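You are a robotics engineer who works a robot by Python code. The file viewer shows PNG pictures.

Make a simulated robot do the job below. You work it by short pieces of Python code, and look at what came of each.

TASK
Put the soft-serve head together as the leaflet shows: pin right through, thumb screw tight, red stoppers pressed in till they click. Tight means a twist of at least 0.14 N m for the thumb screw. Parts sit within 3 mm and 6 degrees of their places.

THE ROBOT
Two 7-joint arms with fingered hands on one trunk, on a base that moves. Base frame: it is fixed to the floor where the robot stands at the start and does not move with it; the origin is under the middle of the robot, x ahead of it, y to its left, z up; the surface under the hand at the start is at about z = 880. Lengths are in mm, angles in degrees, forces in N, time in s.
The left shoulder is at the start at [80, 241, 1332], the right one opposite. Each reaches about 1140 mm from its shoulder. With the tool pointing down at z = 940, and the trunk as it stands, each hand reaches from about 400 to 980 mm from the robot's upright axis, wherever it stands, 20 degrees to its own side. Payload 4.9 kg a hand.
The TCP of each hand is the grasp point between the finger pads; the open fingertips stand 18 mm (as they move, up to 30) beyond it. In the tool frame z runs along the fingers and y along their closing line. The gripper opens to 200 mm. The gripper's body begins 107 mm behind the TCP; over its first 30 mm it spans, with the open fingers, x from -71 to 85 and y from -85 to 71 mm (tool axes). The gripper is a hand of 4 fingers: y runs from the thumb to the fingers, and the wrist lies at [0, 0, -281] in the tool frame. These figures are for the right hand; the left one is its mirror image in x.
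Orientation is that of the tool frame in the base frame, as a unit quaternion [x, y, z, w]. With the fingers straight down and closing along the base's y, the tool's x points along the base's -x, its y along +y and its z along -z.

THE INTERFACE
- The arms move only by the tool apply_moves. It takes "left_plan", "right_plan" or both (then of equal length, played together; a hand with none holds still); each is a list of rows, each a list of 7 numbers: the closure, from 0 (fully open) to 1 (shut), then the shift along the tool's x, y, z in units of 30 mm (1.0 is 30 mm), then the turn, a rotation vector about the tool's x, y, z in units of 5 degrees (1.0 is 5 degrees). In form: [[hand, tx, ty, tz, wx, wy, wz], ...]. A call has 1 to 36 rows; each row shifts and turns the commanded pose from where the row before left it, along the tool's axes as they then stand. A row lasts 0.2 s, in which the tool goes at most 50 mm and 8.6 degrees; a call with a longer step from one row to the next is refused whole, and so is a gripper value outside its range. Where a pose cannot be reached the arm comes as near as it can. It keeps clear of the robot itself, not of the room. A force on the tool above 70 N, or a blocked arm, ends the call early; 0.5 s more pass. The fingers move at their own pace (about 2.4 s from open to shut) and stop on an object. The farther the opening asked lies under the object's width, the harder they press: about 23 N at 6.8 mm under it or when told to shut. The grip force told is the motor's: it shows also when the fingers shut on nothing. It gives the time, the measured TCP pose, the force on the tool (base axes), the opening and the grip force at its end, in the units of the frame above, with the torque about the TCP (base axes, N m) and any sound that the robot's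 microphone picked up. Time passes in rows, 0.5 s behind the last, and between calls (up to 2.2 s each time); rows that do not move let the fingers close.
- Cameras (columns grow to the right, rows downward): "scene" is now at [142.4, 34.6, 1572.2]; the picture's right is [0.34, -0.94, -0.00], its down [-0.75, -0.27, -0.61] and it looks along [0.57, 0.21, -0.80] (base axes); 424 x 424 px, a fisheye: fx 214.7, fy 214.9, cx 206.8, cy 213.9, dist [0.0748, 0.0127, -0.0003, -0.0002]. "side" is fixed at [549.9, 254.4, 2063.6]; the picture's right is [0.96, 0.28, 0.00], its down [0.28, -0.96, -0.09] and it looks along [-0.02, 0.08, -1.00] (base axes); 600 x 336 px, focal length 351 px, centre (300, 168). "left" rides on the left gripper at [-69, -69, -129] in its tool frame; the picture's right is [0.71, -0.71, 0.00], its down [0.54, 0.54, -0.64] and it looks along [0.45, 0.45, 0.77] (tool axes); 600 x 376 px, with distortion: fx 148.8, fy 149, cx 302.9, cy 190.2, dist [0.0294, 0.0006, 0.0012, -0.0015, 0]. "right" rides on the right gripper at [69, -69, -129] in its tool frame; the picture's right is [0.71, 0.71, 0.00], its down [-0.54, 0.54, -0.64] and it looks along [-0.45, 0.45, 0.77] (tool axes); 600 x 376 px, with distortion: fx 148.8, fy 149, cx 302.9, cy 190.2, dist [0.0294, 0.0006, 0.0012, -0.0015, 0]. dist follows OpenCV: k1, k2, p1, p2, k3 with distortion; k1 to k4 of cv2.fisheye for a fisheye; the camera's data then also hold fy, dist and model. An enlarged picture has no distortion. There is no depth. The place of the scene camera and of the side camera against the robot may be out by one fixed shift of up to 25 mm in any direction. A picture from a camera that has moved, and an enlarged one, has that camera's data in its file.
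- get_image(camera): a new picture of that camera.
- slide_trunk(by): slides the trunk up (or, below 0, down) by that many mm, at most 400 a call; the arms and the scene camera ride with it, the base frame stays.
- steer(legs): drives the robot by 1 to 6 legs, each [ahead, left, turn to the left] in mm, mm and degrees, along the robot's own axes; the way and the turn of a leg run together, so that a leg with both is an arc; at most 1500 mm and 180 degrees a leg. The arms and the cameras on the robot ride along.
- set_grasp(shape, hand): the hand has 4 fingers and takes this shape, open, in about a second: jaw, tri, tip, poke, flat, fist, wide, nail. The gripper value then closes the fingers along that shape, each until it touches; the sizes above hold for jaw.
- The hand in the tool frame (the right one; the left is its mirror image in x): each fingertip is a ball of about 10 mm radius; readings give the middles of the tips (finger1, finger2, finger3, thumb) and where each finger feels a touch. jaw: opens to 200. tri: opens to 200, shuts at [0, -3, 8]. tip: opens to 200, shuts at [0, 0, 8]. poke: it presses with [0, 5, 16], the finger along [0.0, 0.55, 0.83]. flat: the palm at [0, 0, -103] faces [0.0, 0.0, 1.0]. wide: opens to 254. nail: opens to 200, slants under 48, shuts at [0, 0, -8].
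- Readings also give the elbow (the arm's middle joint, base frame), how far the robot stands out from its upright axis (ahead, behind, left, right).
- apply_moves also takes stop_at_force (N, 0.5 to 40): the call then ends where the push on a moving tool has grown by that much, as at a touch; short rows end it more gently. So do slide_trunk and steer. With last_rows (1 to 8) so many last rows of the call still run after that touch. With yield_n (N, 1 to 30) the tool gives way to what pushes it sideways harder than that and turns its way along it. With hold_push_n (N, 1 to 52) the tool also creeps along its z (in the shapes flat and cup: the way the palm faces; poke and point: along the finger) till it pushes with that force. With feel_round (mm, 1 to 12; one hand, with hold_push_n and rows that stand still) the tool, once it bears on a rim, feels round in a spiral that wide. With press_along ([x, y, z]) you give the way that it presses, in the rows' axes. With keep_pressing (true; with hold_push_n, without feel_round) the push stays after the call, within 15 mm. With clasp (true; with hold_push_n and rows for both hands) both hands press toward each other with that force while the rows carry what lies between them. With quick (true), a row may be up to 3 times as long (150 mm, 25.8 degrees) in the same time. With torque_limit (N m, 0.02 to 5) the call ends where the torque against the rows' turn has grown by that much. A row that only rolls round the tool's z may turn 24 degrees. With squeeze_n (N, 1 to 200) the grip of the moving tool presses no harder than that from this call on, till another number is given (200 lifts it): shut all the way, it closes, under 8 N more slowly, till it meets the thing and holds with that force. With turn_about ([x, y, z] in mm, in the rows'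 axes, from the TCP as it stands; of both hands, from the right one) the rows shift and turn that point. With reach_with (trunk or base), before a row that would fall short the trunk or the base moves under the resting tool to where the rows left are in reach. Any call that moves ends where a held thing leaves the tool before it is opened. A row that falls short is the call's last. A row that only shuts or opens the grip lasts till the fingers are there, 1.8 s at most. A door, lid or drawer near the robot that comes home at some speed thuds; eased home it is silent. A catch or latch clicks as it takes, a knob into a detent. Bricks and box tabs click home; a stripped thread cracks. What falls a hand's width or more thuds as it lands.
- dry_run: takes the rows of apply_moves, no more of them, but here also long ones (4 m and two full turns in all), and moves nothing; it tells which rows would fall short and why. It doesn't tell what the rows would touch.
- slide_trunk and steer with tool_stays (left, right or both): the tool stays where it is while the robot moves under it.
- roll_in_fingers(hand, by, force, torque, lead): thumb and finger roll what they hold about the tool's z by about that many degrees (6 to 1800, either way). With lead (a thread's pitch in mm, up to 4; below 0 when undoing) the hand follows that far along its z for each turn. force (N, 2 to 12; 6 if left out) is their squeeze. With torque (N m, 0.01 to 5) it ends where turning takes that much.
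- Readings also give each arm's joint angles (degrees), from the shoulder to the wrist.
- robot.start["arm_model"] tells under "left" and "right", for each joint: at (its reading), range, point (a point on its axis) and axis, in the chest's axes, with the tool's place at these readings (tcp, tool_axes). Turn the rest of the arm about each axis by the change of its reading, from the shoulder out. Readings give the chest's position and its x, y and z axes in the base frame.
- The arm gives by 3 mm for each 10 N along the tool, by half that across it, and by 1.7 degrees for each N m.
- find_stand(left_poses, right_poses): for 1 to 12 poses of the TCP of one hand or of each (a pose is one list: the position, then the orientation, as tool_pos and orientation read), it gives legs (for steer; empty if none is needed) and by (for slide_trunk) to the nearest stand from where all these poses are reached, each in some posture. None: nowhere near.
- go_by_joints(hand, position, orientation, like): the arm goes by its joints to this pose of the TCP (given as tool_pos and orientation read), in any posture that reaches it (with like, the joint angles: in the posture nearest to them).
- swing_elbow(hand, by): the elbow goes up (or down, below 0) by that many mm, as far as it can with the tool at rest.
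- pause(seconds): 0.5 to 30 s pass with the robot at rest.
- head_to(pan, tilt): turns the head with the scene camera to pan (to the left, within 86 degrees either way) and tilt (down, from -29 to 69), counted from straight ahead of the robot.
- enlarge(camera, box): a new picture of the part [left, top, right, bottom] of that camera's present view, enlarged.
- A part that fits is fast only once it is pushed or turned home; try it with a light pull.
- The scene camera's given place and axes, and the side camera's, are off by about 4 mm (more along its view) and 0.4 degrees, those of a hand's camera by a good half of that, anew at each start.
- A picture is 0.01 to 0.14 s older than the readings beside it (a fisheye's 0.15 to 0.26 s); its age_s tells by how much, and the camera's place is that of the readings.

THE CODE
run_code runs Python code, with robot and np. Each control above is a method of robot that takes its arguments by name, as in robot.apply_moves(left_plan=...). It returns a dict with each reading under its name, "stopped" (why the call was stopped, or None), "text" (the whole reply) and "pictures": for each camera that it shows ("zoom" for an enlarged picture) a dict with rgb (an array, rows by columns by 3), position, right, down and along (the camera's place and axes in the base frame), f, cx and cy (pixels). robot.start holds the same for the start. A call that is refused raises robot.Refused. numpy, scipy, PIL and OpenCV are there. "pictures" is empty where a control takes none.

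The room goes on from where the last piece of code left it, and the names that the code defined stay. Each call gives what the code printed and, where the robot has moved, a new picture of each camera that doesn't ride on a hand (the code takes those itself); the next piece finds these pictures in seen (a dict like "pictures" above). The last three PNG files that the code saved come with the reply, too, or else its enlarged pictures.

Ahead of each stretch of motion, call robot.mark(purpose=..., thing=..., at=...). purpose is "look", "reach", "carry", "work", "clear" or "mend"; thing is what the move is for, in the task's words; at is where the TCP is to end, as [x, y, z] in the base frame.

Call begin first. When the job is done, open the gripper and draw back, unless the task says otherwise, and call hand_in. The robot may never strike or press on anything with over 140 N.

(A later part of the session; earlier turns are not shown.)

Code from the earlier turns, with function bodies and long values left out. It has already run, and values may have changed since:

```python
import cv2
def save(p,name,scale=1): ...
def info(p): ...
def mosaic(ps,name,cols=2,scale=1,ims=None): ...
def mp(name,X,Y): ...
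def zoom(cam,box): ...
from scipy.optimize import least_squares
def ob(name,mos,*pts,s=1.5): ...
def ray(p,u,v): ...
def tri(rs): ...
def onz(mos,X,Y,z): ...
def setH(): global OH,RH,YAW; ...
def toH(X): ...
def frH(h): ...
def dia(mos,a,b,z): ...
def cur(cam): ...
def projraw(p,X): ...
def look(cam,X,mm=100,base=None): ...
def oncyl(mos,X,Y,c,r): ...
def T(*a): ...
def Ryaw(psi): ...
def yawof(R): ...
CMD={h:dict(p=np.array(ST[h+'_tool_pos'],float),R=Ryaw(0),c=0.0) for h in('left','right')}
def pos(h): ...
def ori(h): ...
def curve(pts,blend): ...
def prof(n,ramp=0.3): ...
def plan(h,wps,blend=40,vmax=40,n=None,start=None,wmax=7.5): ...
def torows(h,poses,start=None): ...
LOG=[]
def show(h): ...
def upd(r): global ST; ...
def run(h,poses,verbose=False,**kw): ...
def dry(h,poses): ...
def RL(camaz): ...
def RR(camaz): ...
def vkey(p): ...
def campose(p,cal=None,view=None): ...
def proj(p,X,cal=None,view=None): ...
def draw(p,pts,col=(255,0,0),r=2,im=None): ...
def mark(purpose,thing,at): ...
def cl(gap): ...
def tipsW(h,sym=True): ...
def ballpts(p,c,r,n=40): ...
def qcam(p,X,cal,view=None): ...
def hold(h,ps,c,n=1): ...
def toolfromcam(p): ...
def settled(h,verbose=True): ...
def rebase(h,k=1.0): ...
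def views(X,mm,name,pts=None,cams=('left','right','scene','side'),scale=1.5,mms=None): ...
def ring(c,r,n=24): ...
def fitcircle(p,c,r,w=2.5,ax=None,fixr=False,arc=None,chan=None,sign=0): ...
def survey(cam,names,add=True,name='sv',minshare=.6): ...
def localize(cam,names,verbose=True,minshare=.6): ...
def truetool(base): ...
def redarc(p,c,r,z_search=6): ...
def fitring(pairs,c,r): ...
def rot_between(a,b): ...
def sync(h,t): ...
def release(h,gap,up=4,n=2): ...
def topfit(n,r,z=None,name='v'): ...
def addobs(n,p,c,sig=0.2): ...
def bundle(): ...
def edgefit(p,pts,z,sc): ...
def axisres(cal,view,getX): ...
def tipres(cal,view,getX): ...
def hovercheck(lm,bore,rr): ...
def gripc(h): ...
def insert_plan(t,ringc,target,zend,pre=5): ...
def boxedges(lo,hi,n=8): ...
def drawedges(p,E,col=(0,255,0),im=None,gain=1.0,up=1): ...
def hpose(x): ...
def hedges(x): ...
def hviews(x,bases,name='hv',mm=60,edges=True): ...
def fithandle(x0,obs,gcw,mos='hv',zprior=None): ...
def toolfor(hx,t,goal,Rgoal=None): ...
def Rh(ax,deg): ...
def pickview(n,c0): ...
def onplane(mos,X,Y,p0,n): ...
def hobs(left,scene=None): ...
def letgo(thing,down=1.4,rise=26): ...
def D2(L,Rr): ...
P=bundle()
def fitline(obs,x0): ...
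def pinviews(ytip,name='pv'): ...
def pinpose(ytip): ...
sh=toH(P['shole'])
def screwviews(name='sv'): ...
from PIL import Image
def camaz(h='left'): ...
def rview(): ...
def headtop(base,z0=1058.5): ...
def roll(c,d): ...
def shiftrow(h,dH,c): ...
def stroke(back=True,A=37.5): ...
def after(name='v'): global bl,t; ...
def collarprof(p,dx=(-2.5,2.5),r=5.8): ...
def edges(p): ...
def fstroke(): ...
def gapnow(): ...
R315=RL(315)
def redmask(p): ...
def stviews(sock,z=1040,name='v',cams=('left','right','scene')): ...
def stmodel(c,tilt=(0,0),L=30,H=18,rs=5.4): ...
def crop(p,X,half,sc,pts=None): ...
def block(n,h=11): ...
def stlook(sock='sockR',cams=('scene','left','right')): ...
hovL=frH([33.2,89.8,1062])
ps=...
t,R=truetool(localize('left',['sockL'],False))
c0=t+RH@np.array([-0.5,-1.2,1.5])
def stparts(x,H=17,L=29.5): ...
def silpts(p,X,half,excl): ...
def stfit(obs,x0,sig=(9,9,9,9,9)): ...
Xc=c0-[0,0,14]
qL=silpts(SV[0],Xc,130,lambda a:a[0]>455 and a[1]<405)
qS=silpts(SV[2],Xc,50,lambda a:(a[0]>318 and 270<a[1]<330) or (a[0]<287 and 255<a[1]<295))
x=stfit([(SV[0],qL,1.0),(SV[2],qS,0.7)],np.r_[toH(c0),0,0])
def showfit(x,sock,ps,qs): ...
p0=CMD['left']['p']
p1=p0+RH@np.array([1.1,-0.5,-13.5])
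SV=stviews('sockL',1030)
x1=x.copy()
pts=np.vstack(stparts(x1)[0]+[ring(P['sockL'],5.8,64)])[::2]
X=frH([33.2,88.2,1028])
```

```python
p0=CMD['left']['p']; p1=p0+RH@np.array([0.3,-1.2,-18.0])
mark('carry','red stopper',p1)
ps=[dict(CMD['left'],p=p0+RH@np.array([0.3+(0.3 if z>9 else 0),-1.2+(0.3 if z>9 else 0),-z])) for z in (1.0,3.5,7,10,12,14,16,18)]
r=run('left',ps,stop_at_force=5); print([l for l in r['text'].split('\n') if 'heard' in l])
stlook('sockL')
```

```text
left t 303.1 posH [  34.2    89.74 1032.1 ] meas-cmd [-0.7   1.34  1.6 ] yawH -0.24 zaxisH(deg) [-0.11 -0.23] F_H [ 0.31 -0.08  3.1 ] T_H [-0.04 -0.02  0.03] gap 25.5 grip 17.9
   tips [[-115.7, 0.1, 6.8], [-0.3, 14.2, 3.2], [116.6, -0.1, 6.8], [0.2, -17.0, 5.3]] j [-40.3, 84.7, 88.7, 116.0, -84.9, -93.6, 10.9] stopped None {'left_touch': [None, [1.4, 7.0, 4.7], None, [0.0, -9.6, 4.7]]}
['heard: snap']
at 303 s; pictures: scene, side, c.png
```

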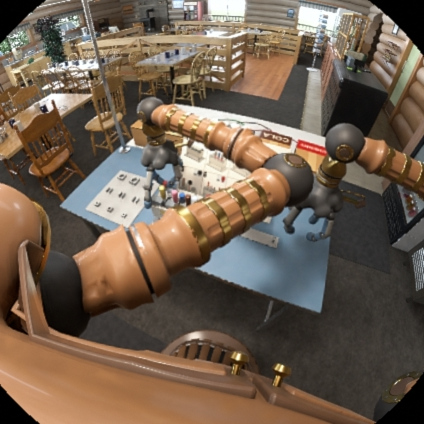

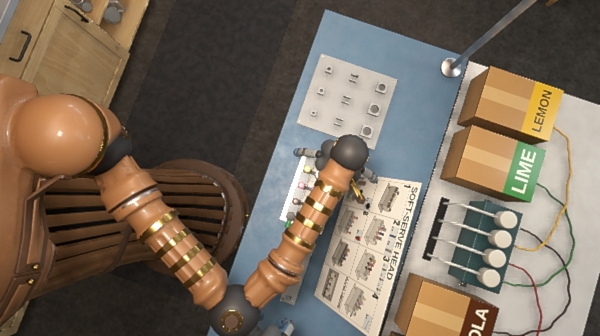

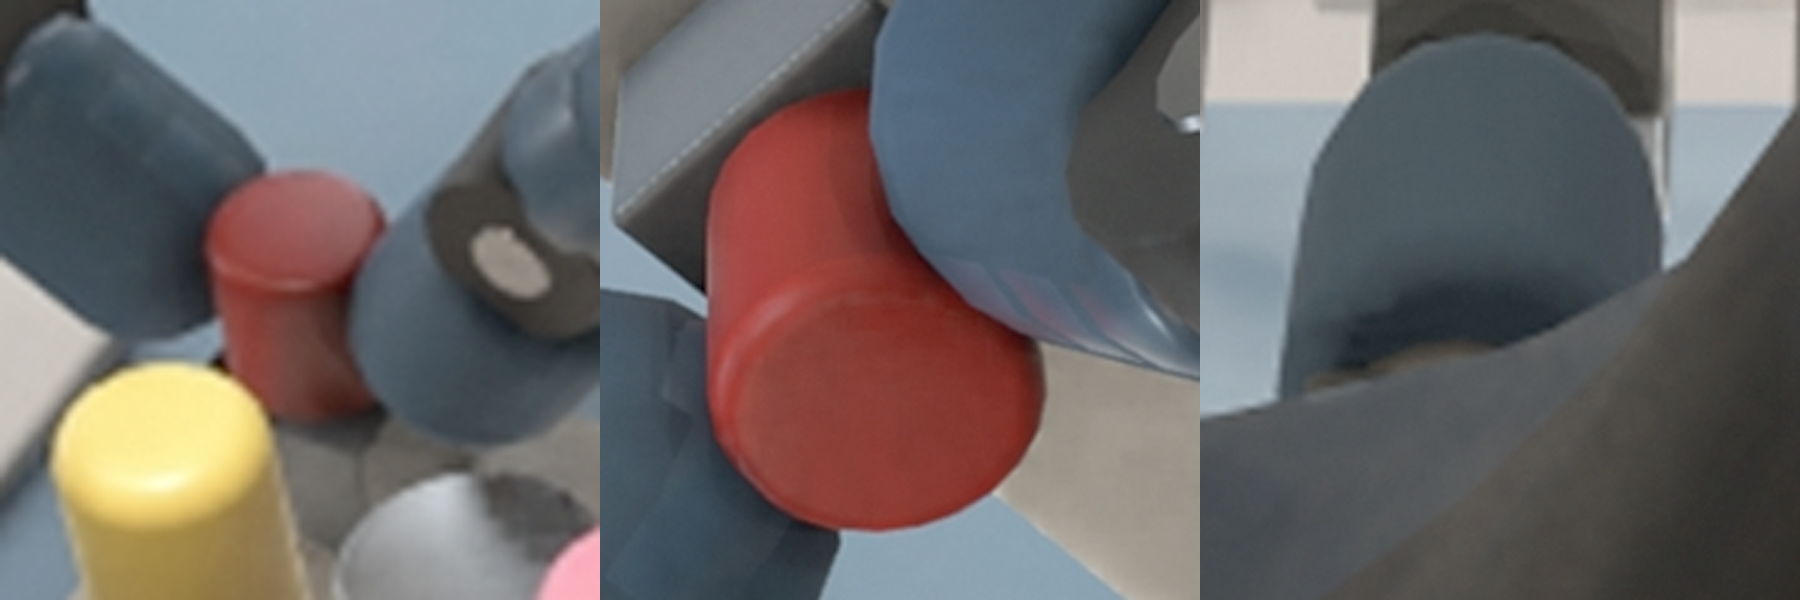

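```python
p0=CMD['left']['p']; mark('work','red stopper',p0-[0,0,2])
ps=[dict(CMD['left'],p=p0-[0,0,z]) for z in (1,2,3,4)]
r=run('left',ps,stop_at_force=5); print([l for l in r['text'].split('\n') if 'heard' in l])
p0=CMD['left']['p']; mark('work','red stopper',p0+[0,0,1.5])
ps=[dict(CMD['left'],p=p0+[0,0,z]) for z in (0.7,1.3,1.8,2.1)]; ps=hold('left',ps,CMD['left']['c'],2)
r=run('left',ps,stop_at_force=5.5); print([l for l in r['text'].split('\n') if 'heard' in l]); stlook('sockL')
```

```text
left t 304.4 posH [  34.41   89.55 1031.8 ] meas-cmd [0. 0. 0.] yawH -0.24 zaxisH(deg) [-0.22 -0.24] F_H [-0.27  1.09  2.  ] T_H [-0.02  0.01  0.01] gap 25.4 grip 17.8
   tips [[-115.7, 0.1, 6.8], [-0.3, 14.2, 3.2], [114.8, 0.0, 6.0], [0.6, -15.5, 4.4]] j [-40.3, 84.6, 88.6, 116.0, -84.9, -93.6, 11.0] stopped stopped in row 4 (left hand): the force on the tool changed by as much as was asked; the commanded pose now lies on the row's line, as far along as the tool got {'left_touch': [None, [0.8, 8.3, 4.8], None, [1.2, -10.5, 5.2]]}
[]
left t 305.7 posH [  34.2    89.74 1032.5 ] meas-cmd [-0.21  0.19 -1.4 ] yawH -0.24 zaxisH(deg) [-0.22 -0.35] F_H [ 1.6  0.1 -3.3] T_H [-0.02  0.02 -0.01] gap 25.2 grip 17.9
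   tips [[-115.7, 0.1, 6.8], [-0.3, 14.2, 3.2], [114.8, 0.0, 6.0], [0.3, -16.4, 5.2]] j [-40.3, 84.6, 88.5, 116.1, -84.9, -93.8, 10.9] stopped None {'left_mean force': [1.51, 0.11, -3.44], 'left_touch': [None, [1.5, 7.5, 4.1], None, [0.6, -10.0, 4.7]], 'right_mean force': [0.02, -0.15, 0.04]}
[]
at 306 s; pictures: scene, side, c.png
```

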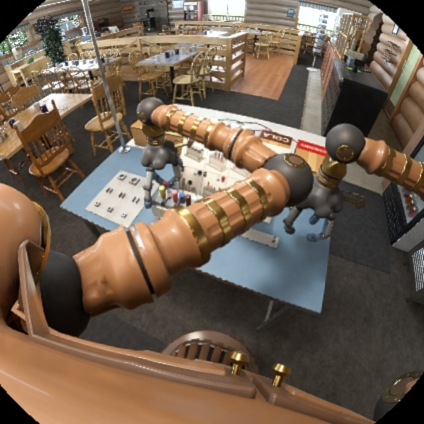

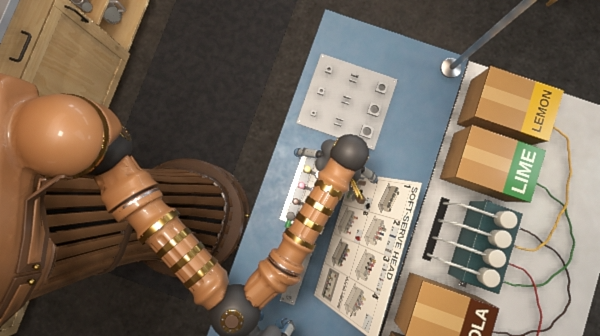

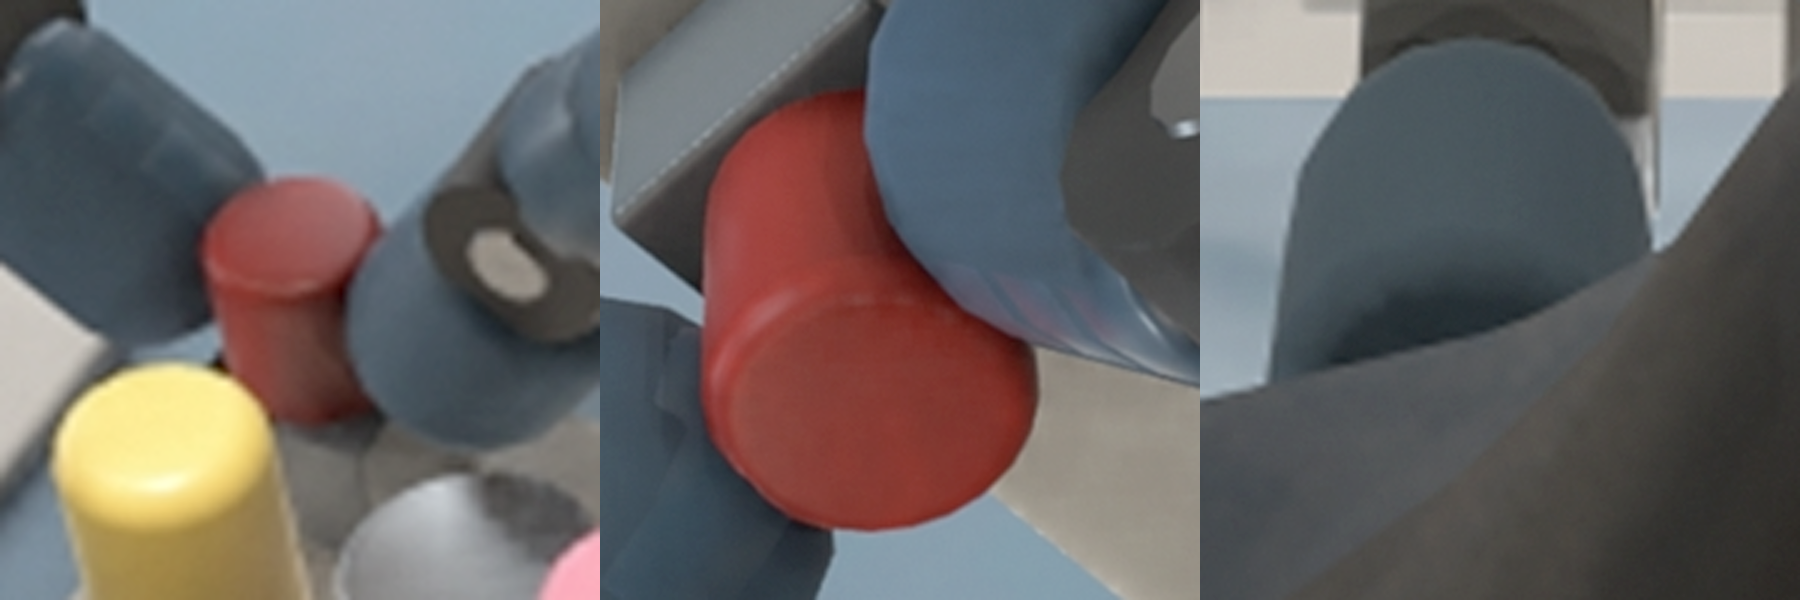

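```python
p0=CMD['left']['p']; up=frH([28,100,1130]); mark('clear','red stopper',up)
ps=[dict(CMD['left'],p=p0-[0,0,1.0],c=cl(22)),dict(CMD['left'],p=p0-[0,0,1.0],c=cl(32))]; ps+=plan('left',[(p0+[0,0,45],None,cl(38)),(up,None,cl(60))],blend=20,start=ps[-1])
r=run('left',ps,squeeze_n=200); print([l for l in r['text'].split('\n') if 'heard' in l])
bl=cur('left'); br=cur('right')
mosaic([look('left',frH([0,60,1030]),150,bl),look('right',frH([15,0,1025]),130,br),look('left',frH([33,88,1025]),60,bl),look('left',frH([-41,-30,1040]),170,bl)],'v',2,1.5)
```

```text
left t 308.0 posH [  28.64  100.53 1129.3 ] meas-cmd [ 0.64  0.53 -0.7 ] yawH -0.12 zaxisH(deg) [0. 0.] F_H [-0.26  0.99  0.1 ] T_H [-0.02  0.04  0.02] gap 61.4 grip 0.2
   tips [[-143.6, 0.3, -10.6], [-0.3, 39.6, 7.3], [141.1, 0.5, -8.2], [0.0, -38.9, 7.5]] j [-38.5, 90.1, 79.7, 116.1, -93.6, -99.2, 8.6] stopped None {}
[]
at 308 s; pictures: scene, side, v.png
```

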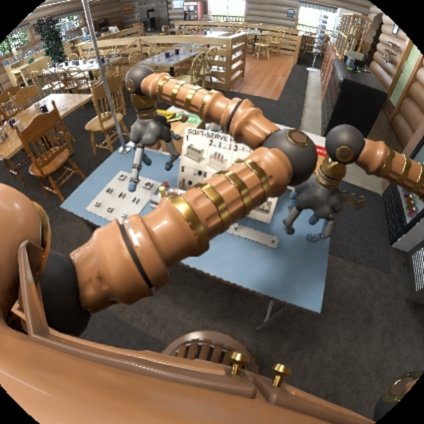

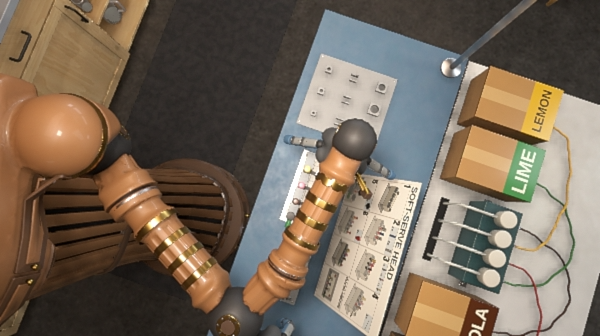

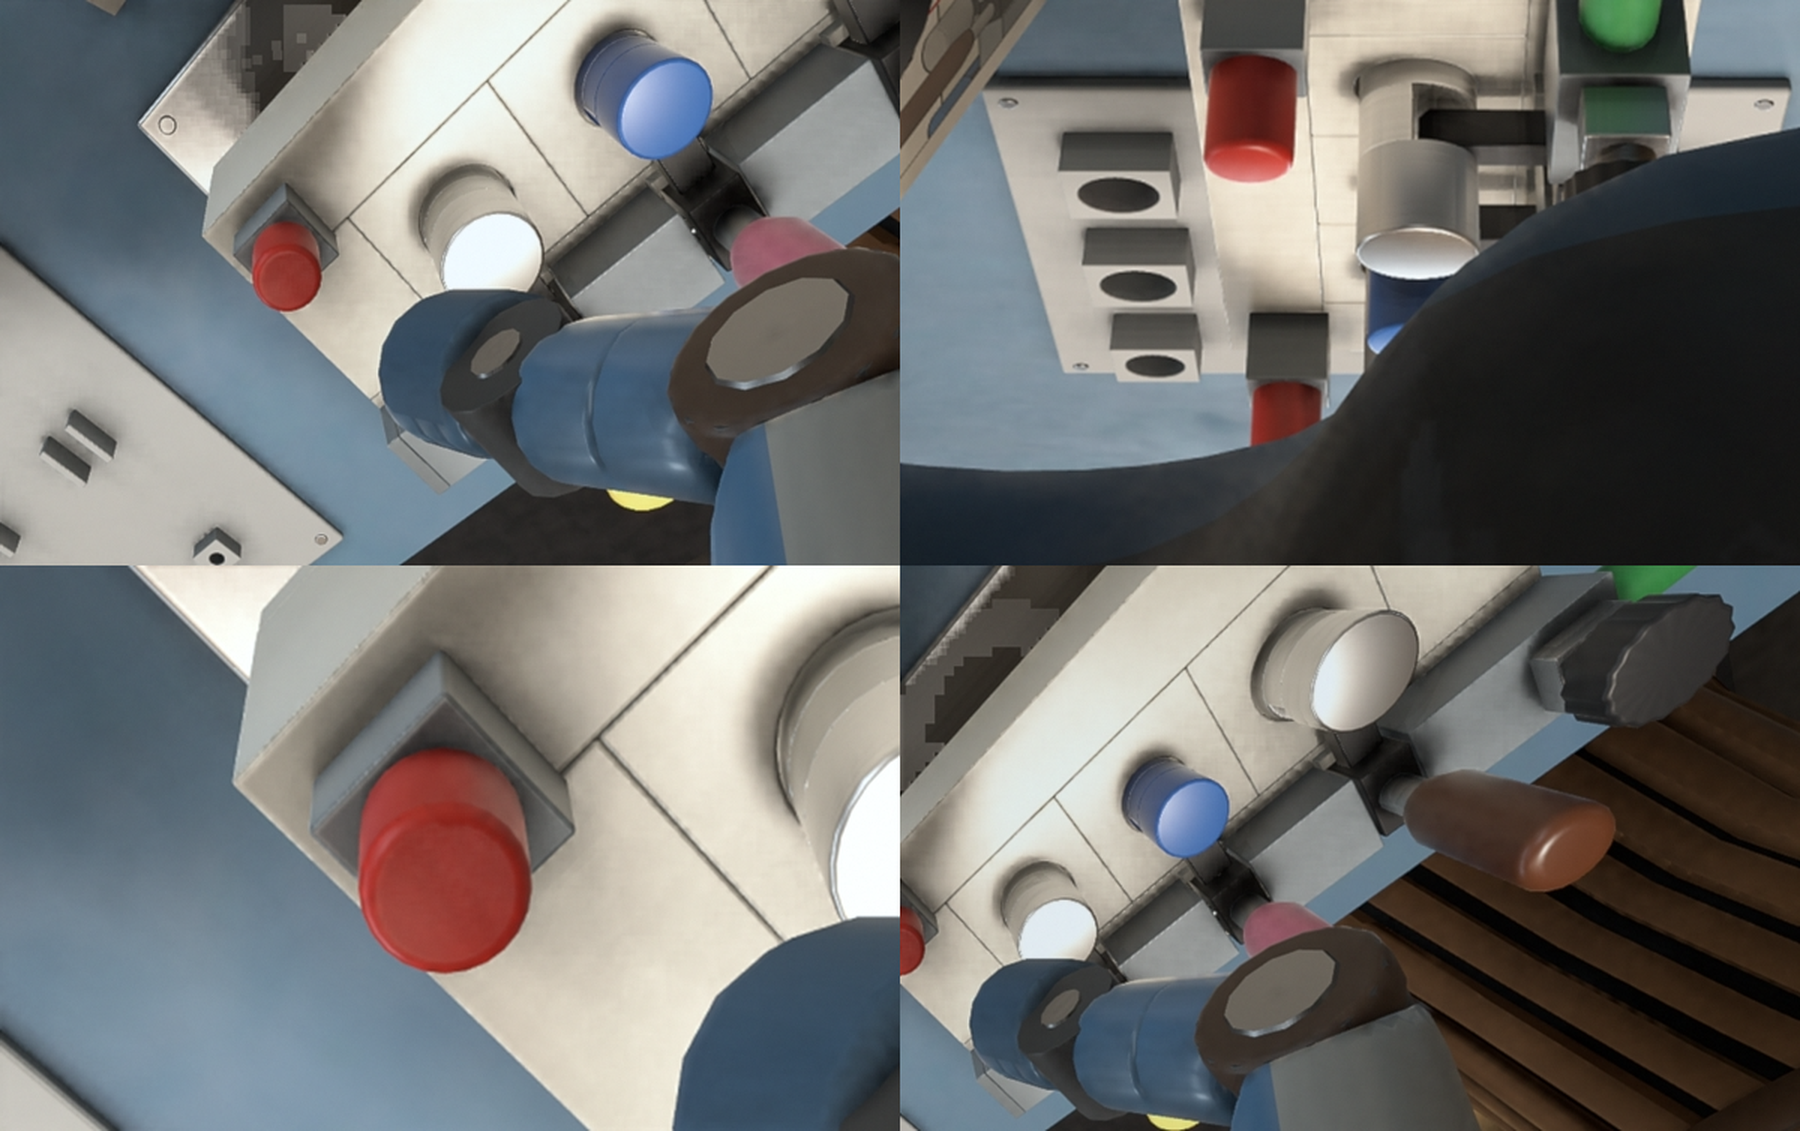

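```python
end=frH([-100,460,1060])
ps=plan('left',[(frH([10,230,1125]),None,cl(90)),(end,None,cl(120))],blend=60,vmax=42)
d=dry('left',ps)
if 'every row is in reach' in d['text']:
    mark('clear','soft-serve head',end); r=run('left',ps)
bs=cur('scene')
a=look('scene',frH([-10,0,1020]),300,bs); b=look('side',frH([-10,0,1020]),260); c=look('scene',frH([185,-105,1015]),460,bs); e=look('side',frH([185,-105,1015]),480)
mosaic([a,b],'v',2,2.0); mosaic([c,e],'leaf',2,2.0)
```

```text
every row is in reach
left fingertips at the last pose, as now bent (base frame): [[644.0, 740.0, 1070.0], [503.0, 789.0, 1051.0], [359.0, 757.0, 1067.0], [498.0, 710.0, 1051.0]]
left t 311.9 posH [-100.6   459.94 1058.1 ] meas-cmd [-0.6  -0.06 -1.9 ] yawH -0.12 zaxisH(deg) [0. 0.] F_H [-0.12  0.29  0.  ] T_H [ 0.03  0.02 -0.01] gap 118.6 grip 0.1
   tips [[-145.7, -0.5, -12.4], [0.3, 69.6, 7.6], [140.4, -0.8, -8.3], [0.5, -68.7, 7.5]] j [6.9, 88.2, 86.4, 95.0, -87.5, -94.0, -15.3] stopped None {}
at 312 s; pictures: scene, side
```

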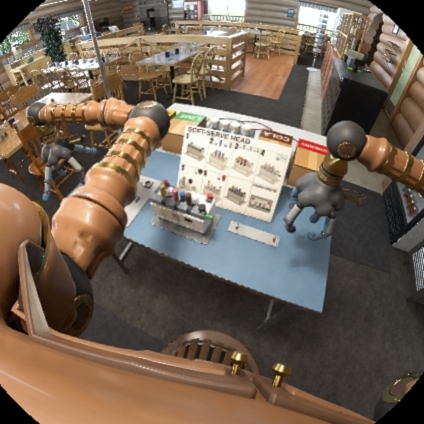

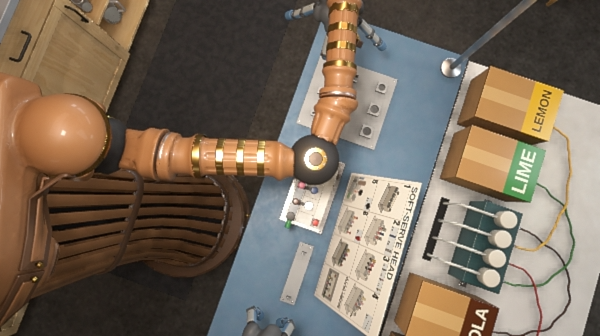

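```python
bs=cur('scene')
a=look('scene',frH([-10,0,1020]),290,bs); c=look('scene',frH([185,-105,1015]),460,bs)
mosaic([a,c],'final1',2,2.2)
a1=look('scene',frH([-15,55,1035]),150,bs); a2=look('scene',frH([-15,-65,1035]),150,bs)
mosaic([a1,a2],'final2',2,2.2)
print('saved')
```

```text
saved
at 312 s; pictures: final1.png, final2.png
```

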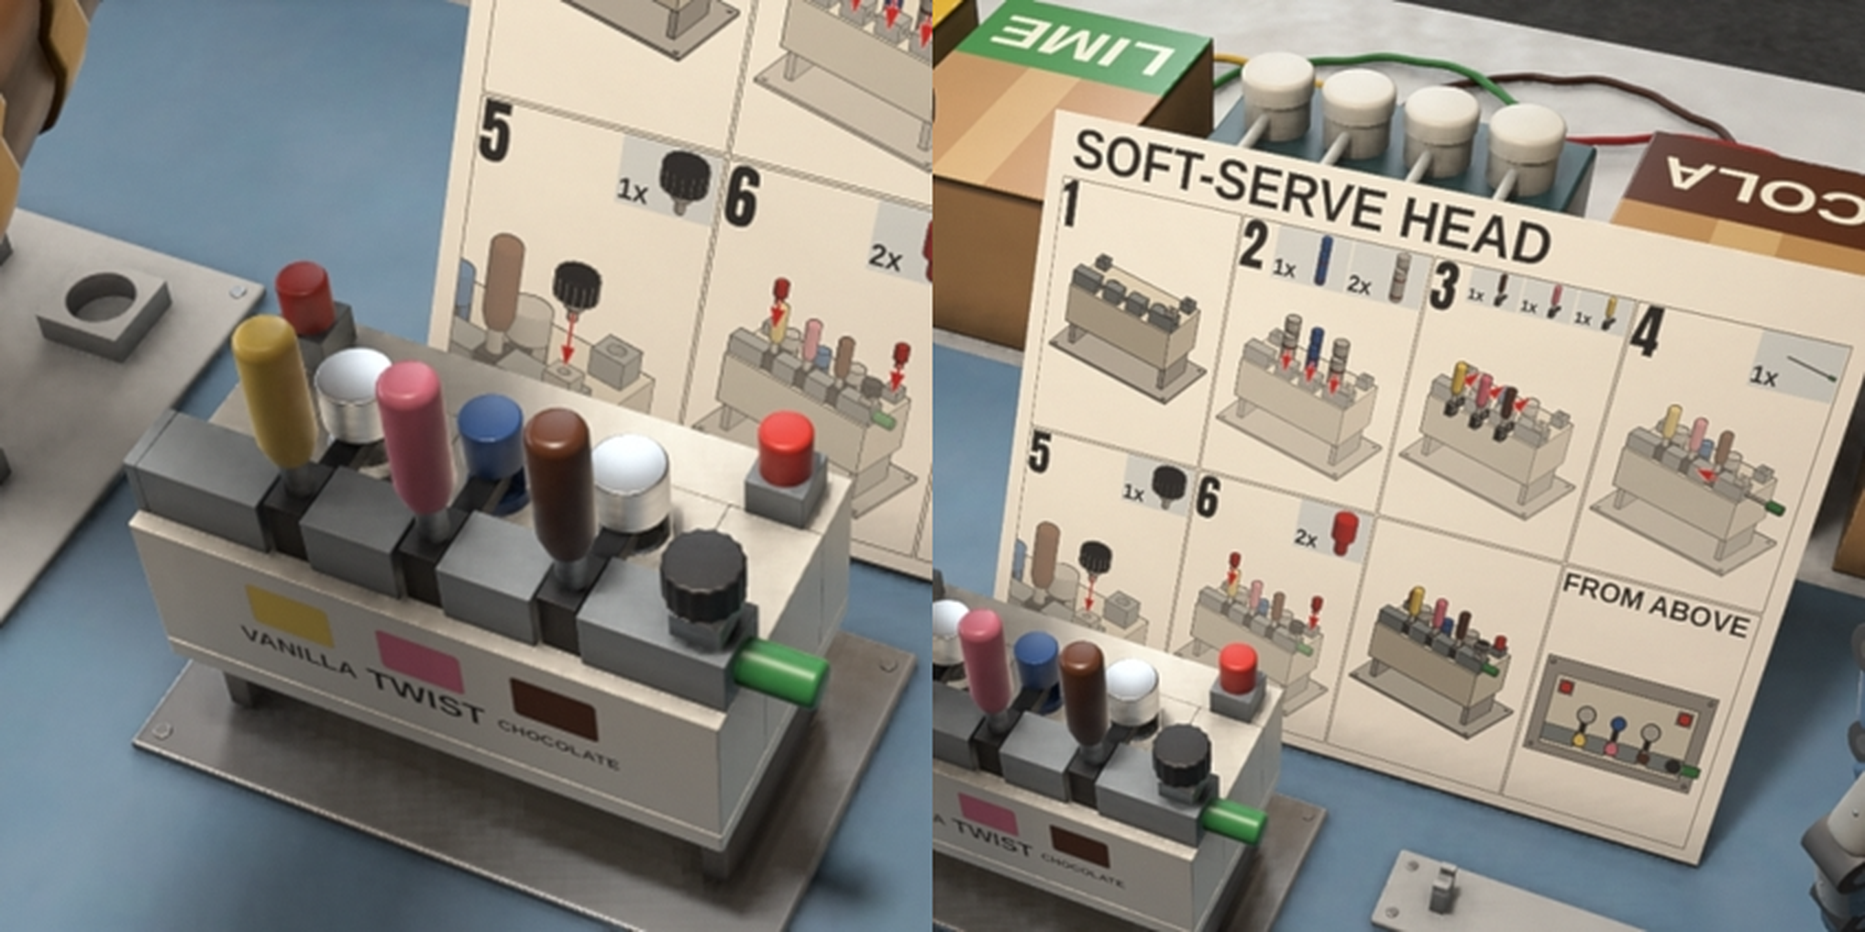

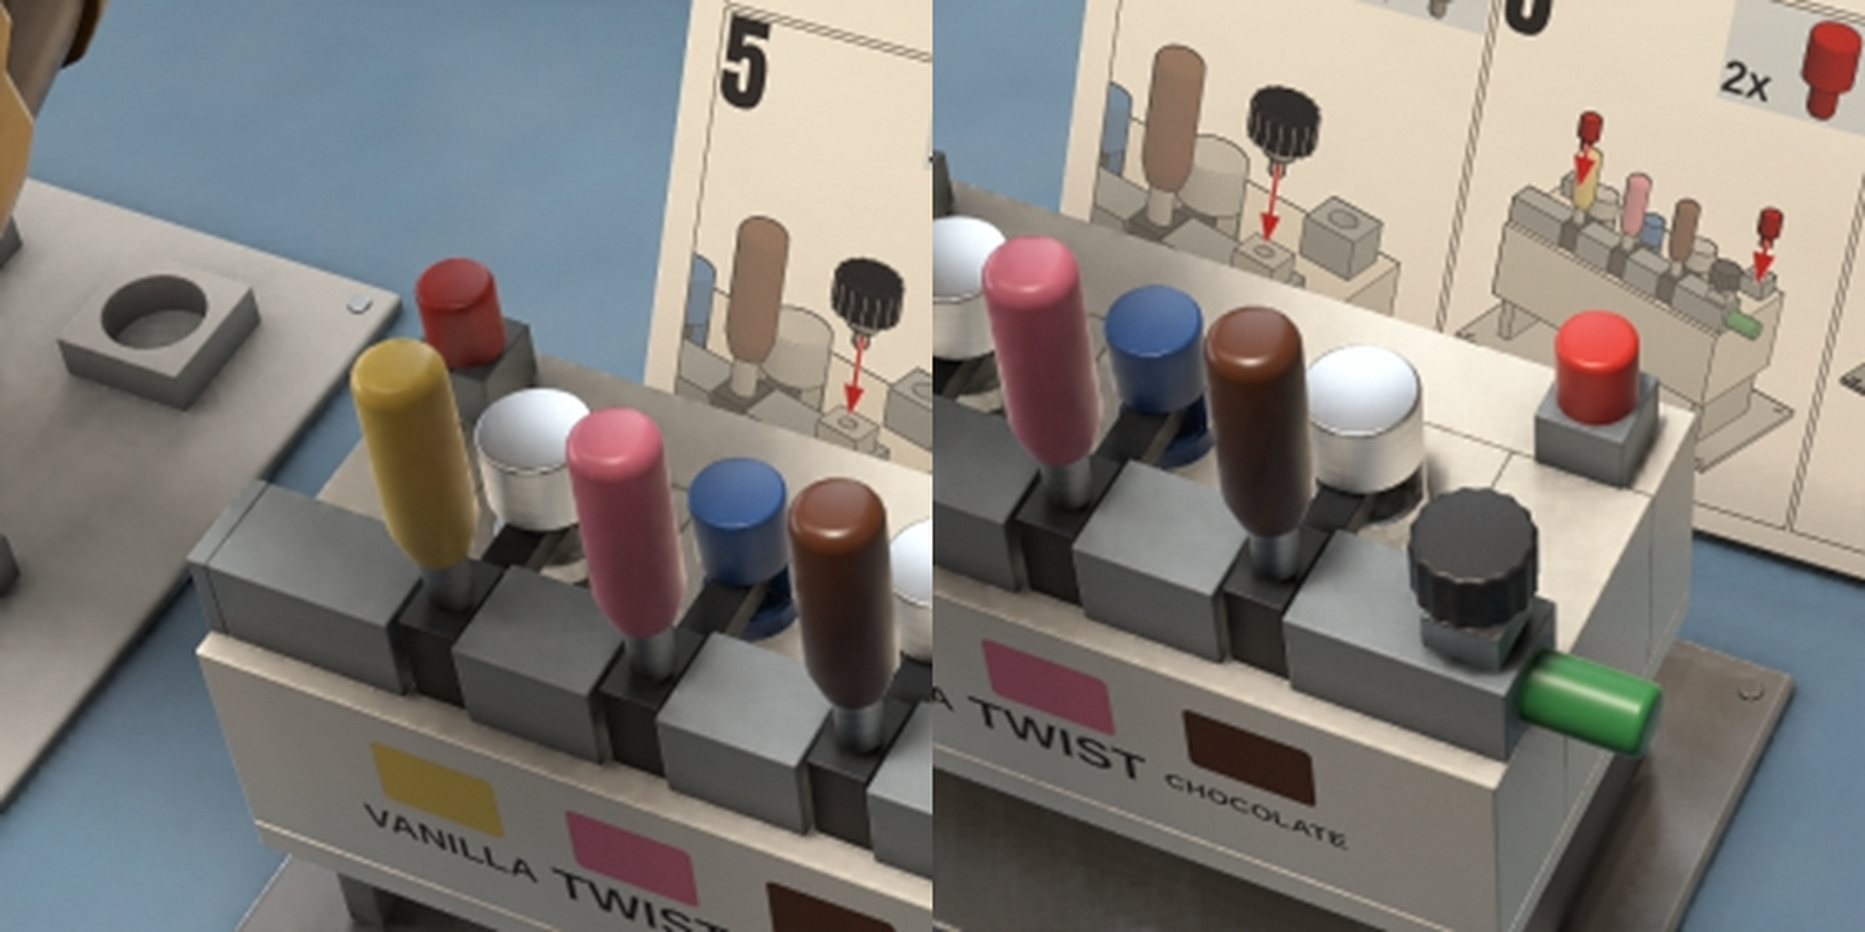

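```python
pts=[]
for y in (48,0,-48):
    pts+=[ring(frH([-41,y,1090]),9,28),ring(frH([-41,y,1055]),9,28),ring(frH([0,y,1038]),13 if y else 10,32)]
for n in ('sockL','sockR'): pts+=[ring(P[n]+[0,0,16],9,28)]
pts+=[ring(frH([sh[0],sh[1],1056.3]),12.3,32)]
pts=np.vstack(pts)
bs=localize('scene',['bore1','bore2','bore3'][:0],False)
ps=[look('scene',frH([-15,0,1050]),230,bs),look('side',frH([-10,-30,1050]),170)]
try: ps.append(look('left',frH([-15,0,1050]),140))
except Exception as e: print(e)
mosaic(ps,'final3',2,1.6,ims=[draw(p,pts,col=(0,255,0),r=.6) for p in ps])
print(sorted({l['heard'] if isinstance(l['heard'],str) else str(l['heard']) for l in LOG if 'heard' in l}),[(l['clock'],l['heard']) for l in LOG if 'heard' in l])
```

```text
scene no landmarks
1570.688895652423 is not a number from 0 to 376
['snap'] [(283.1, 'snap'), (303.1, 'snap')]
at 312 s; pictures: final3.png
```

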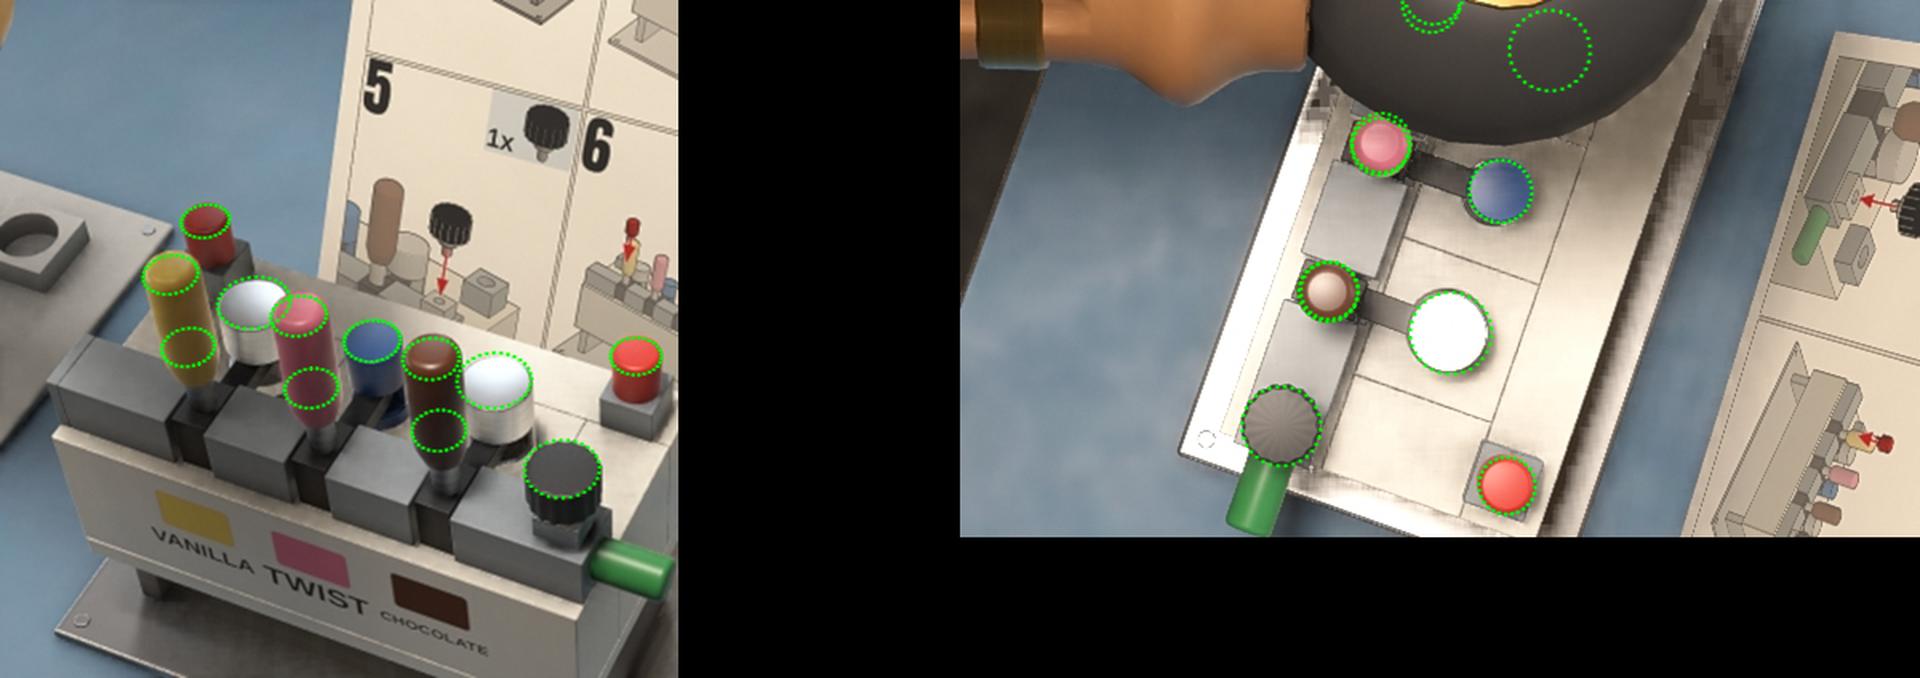

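Request:
hand_in()

```text
Handed in.
```

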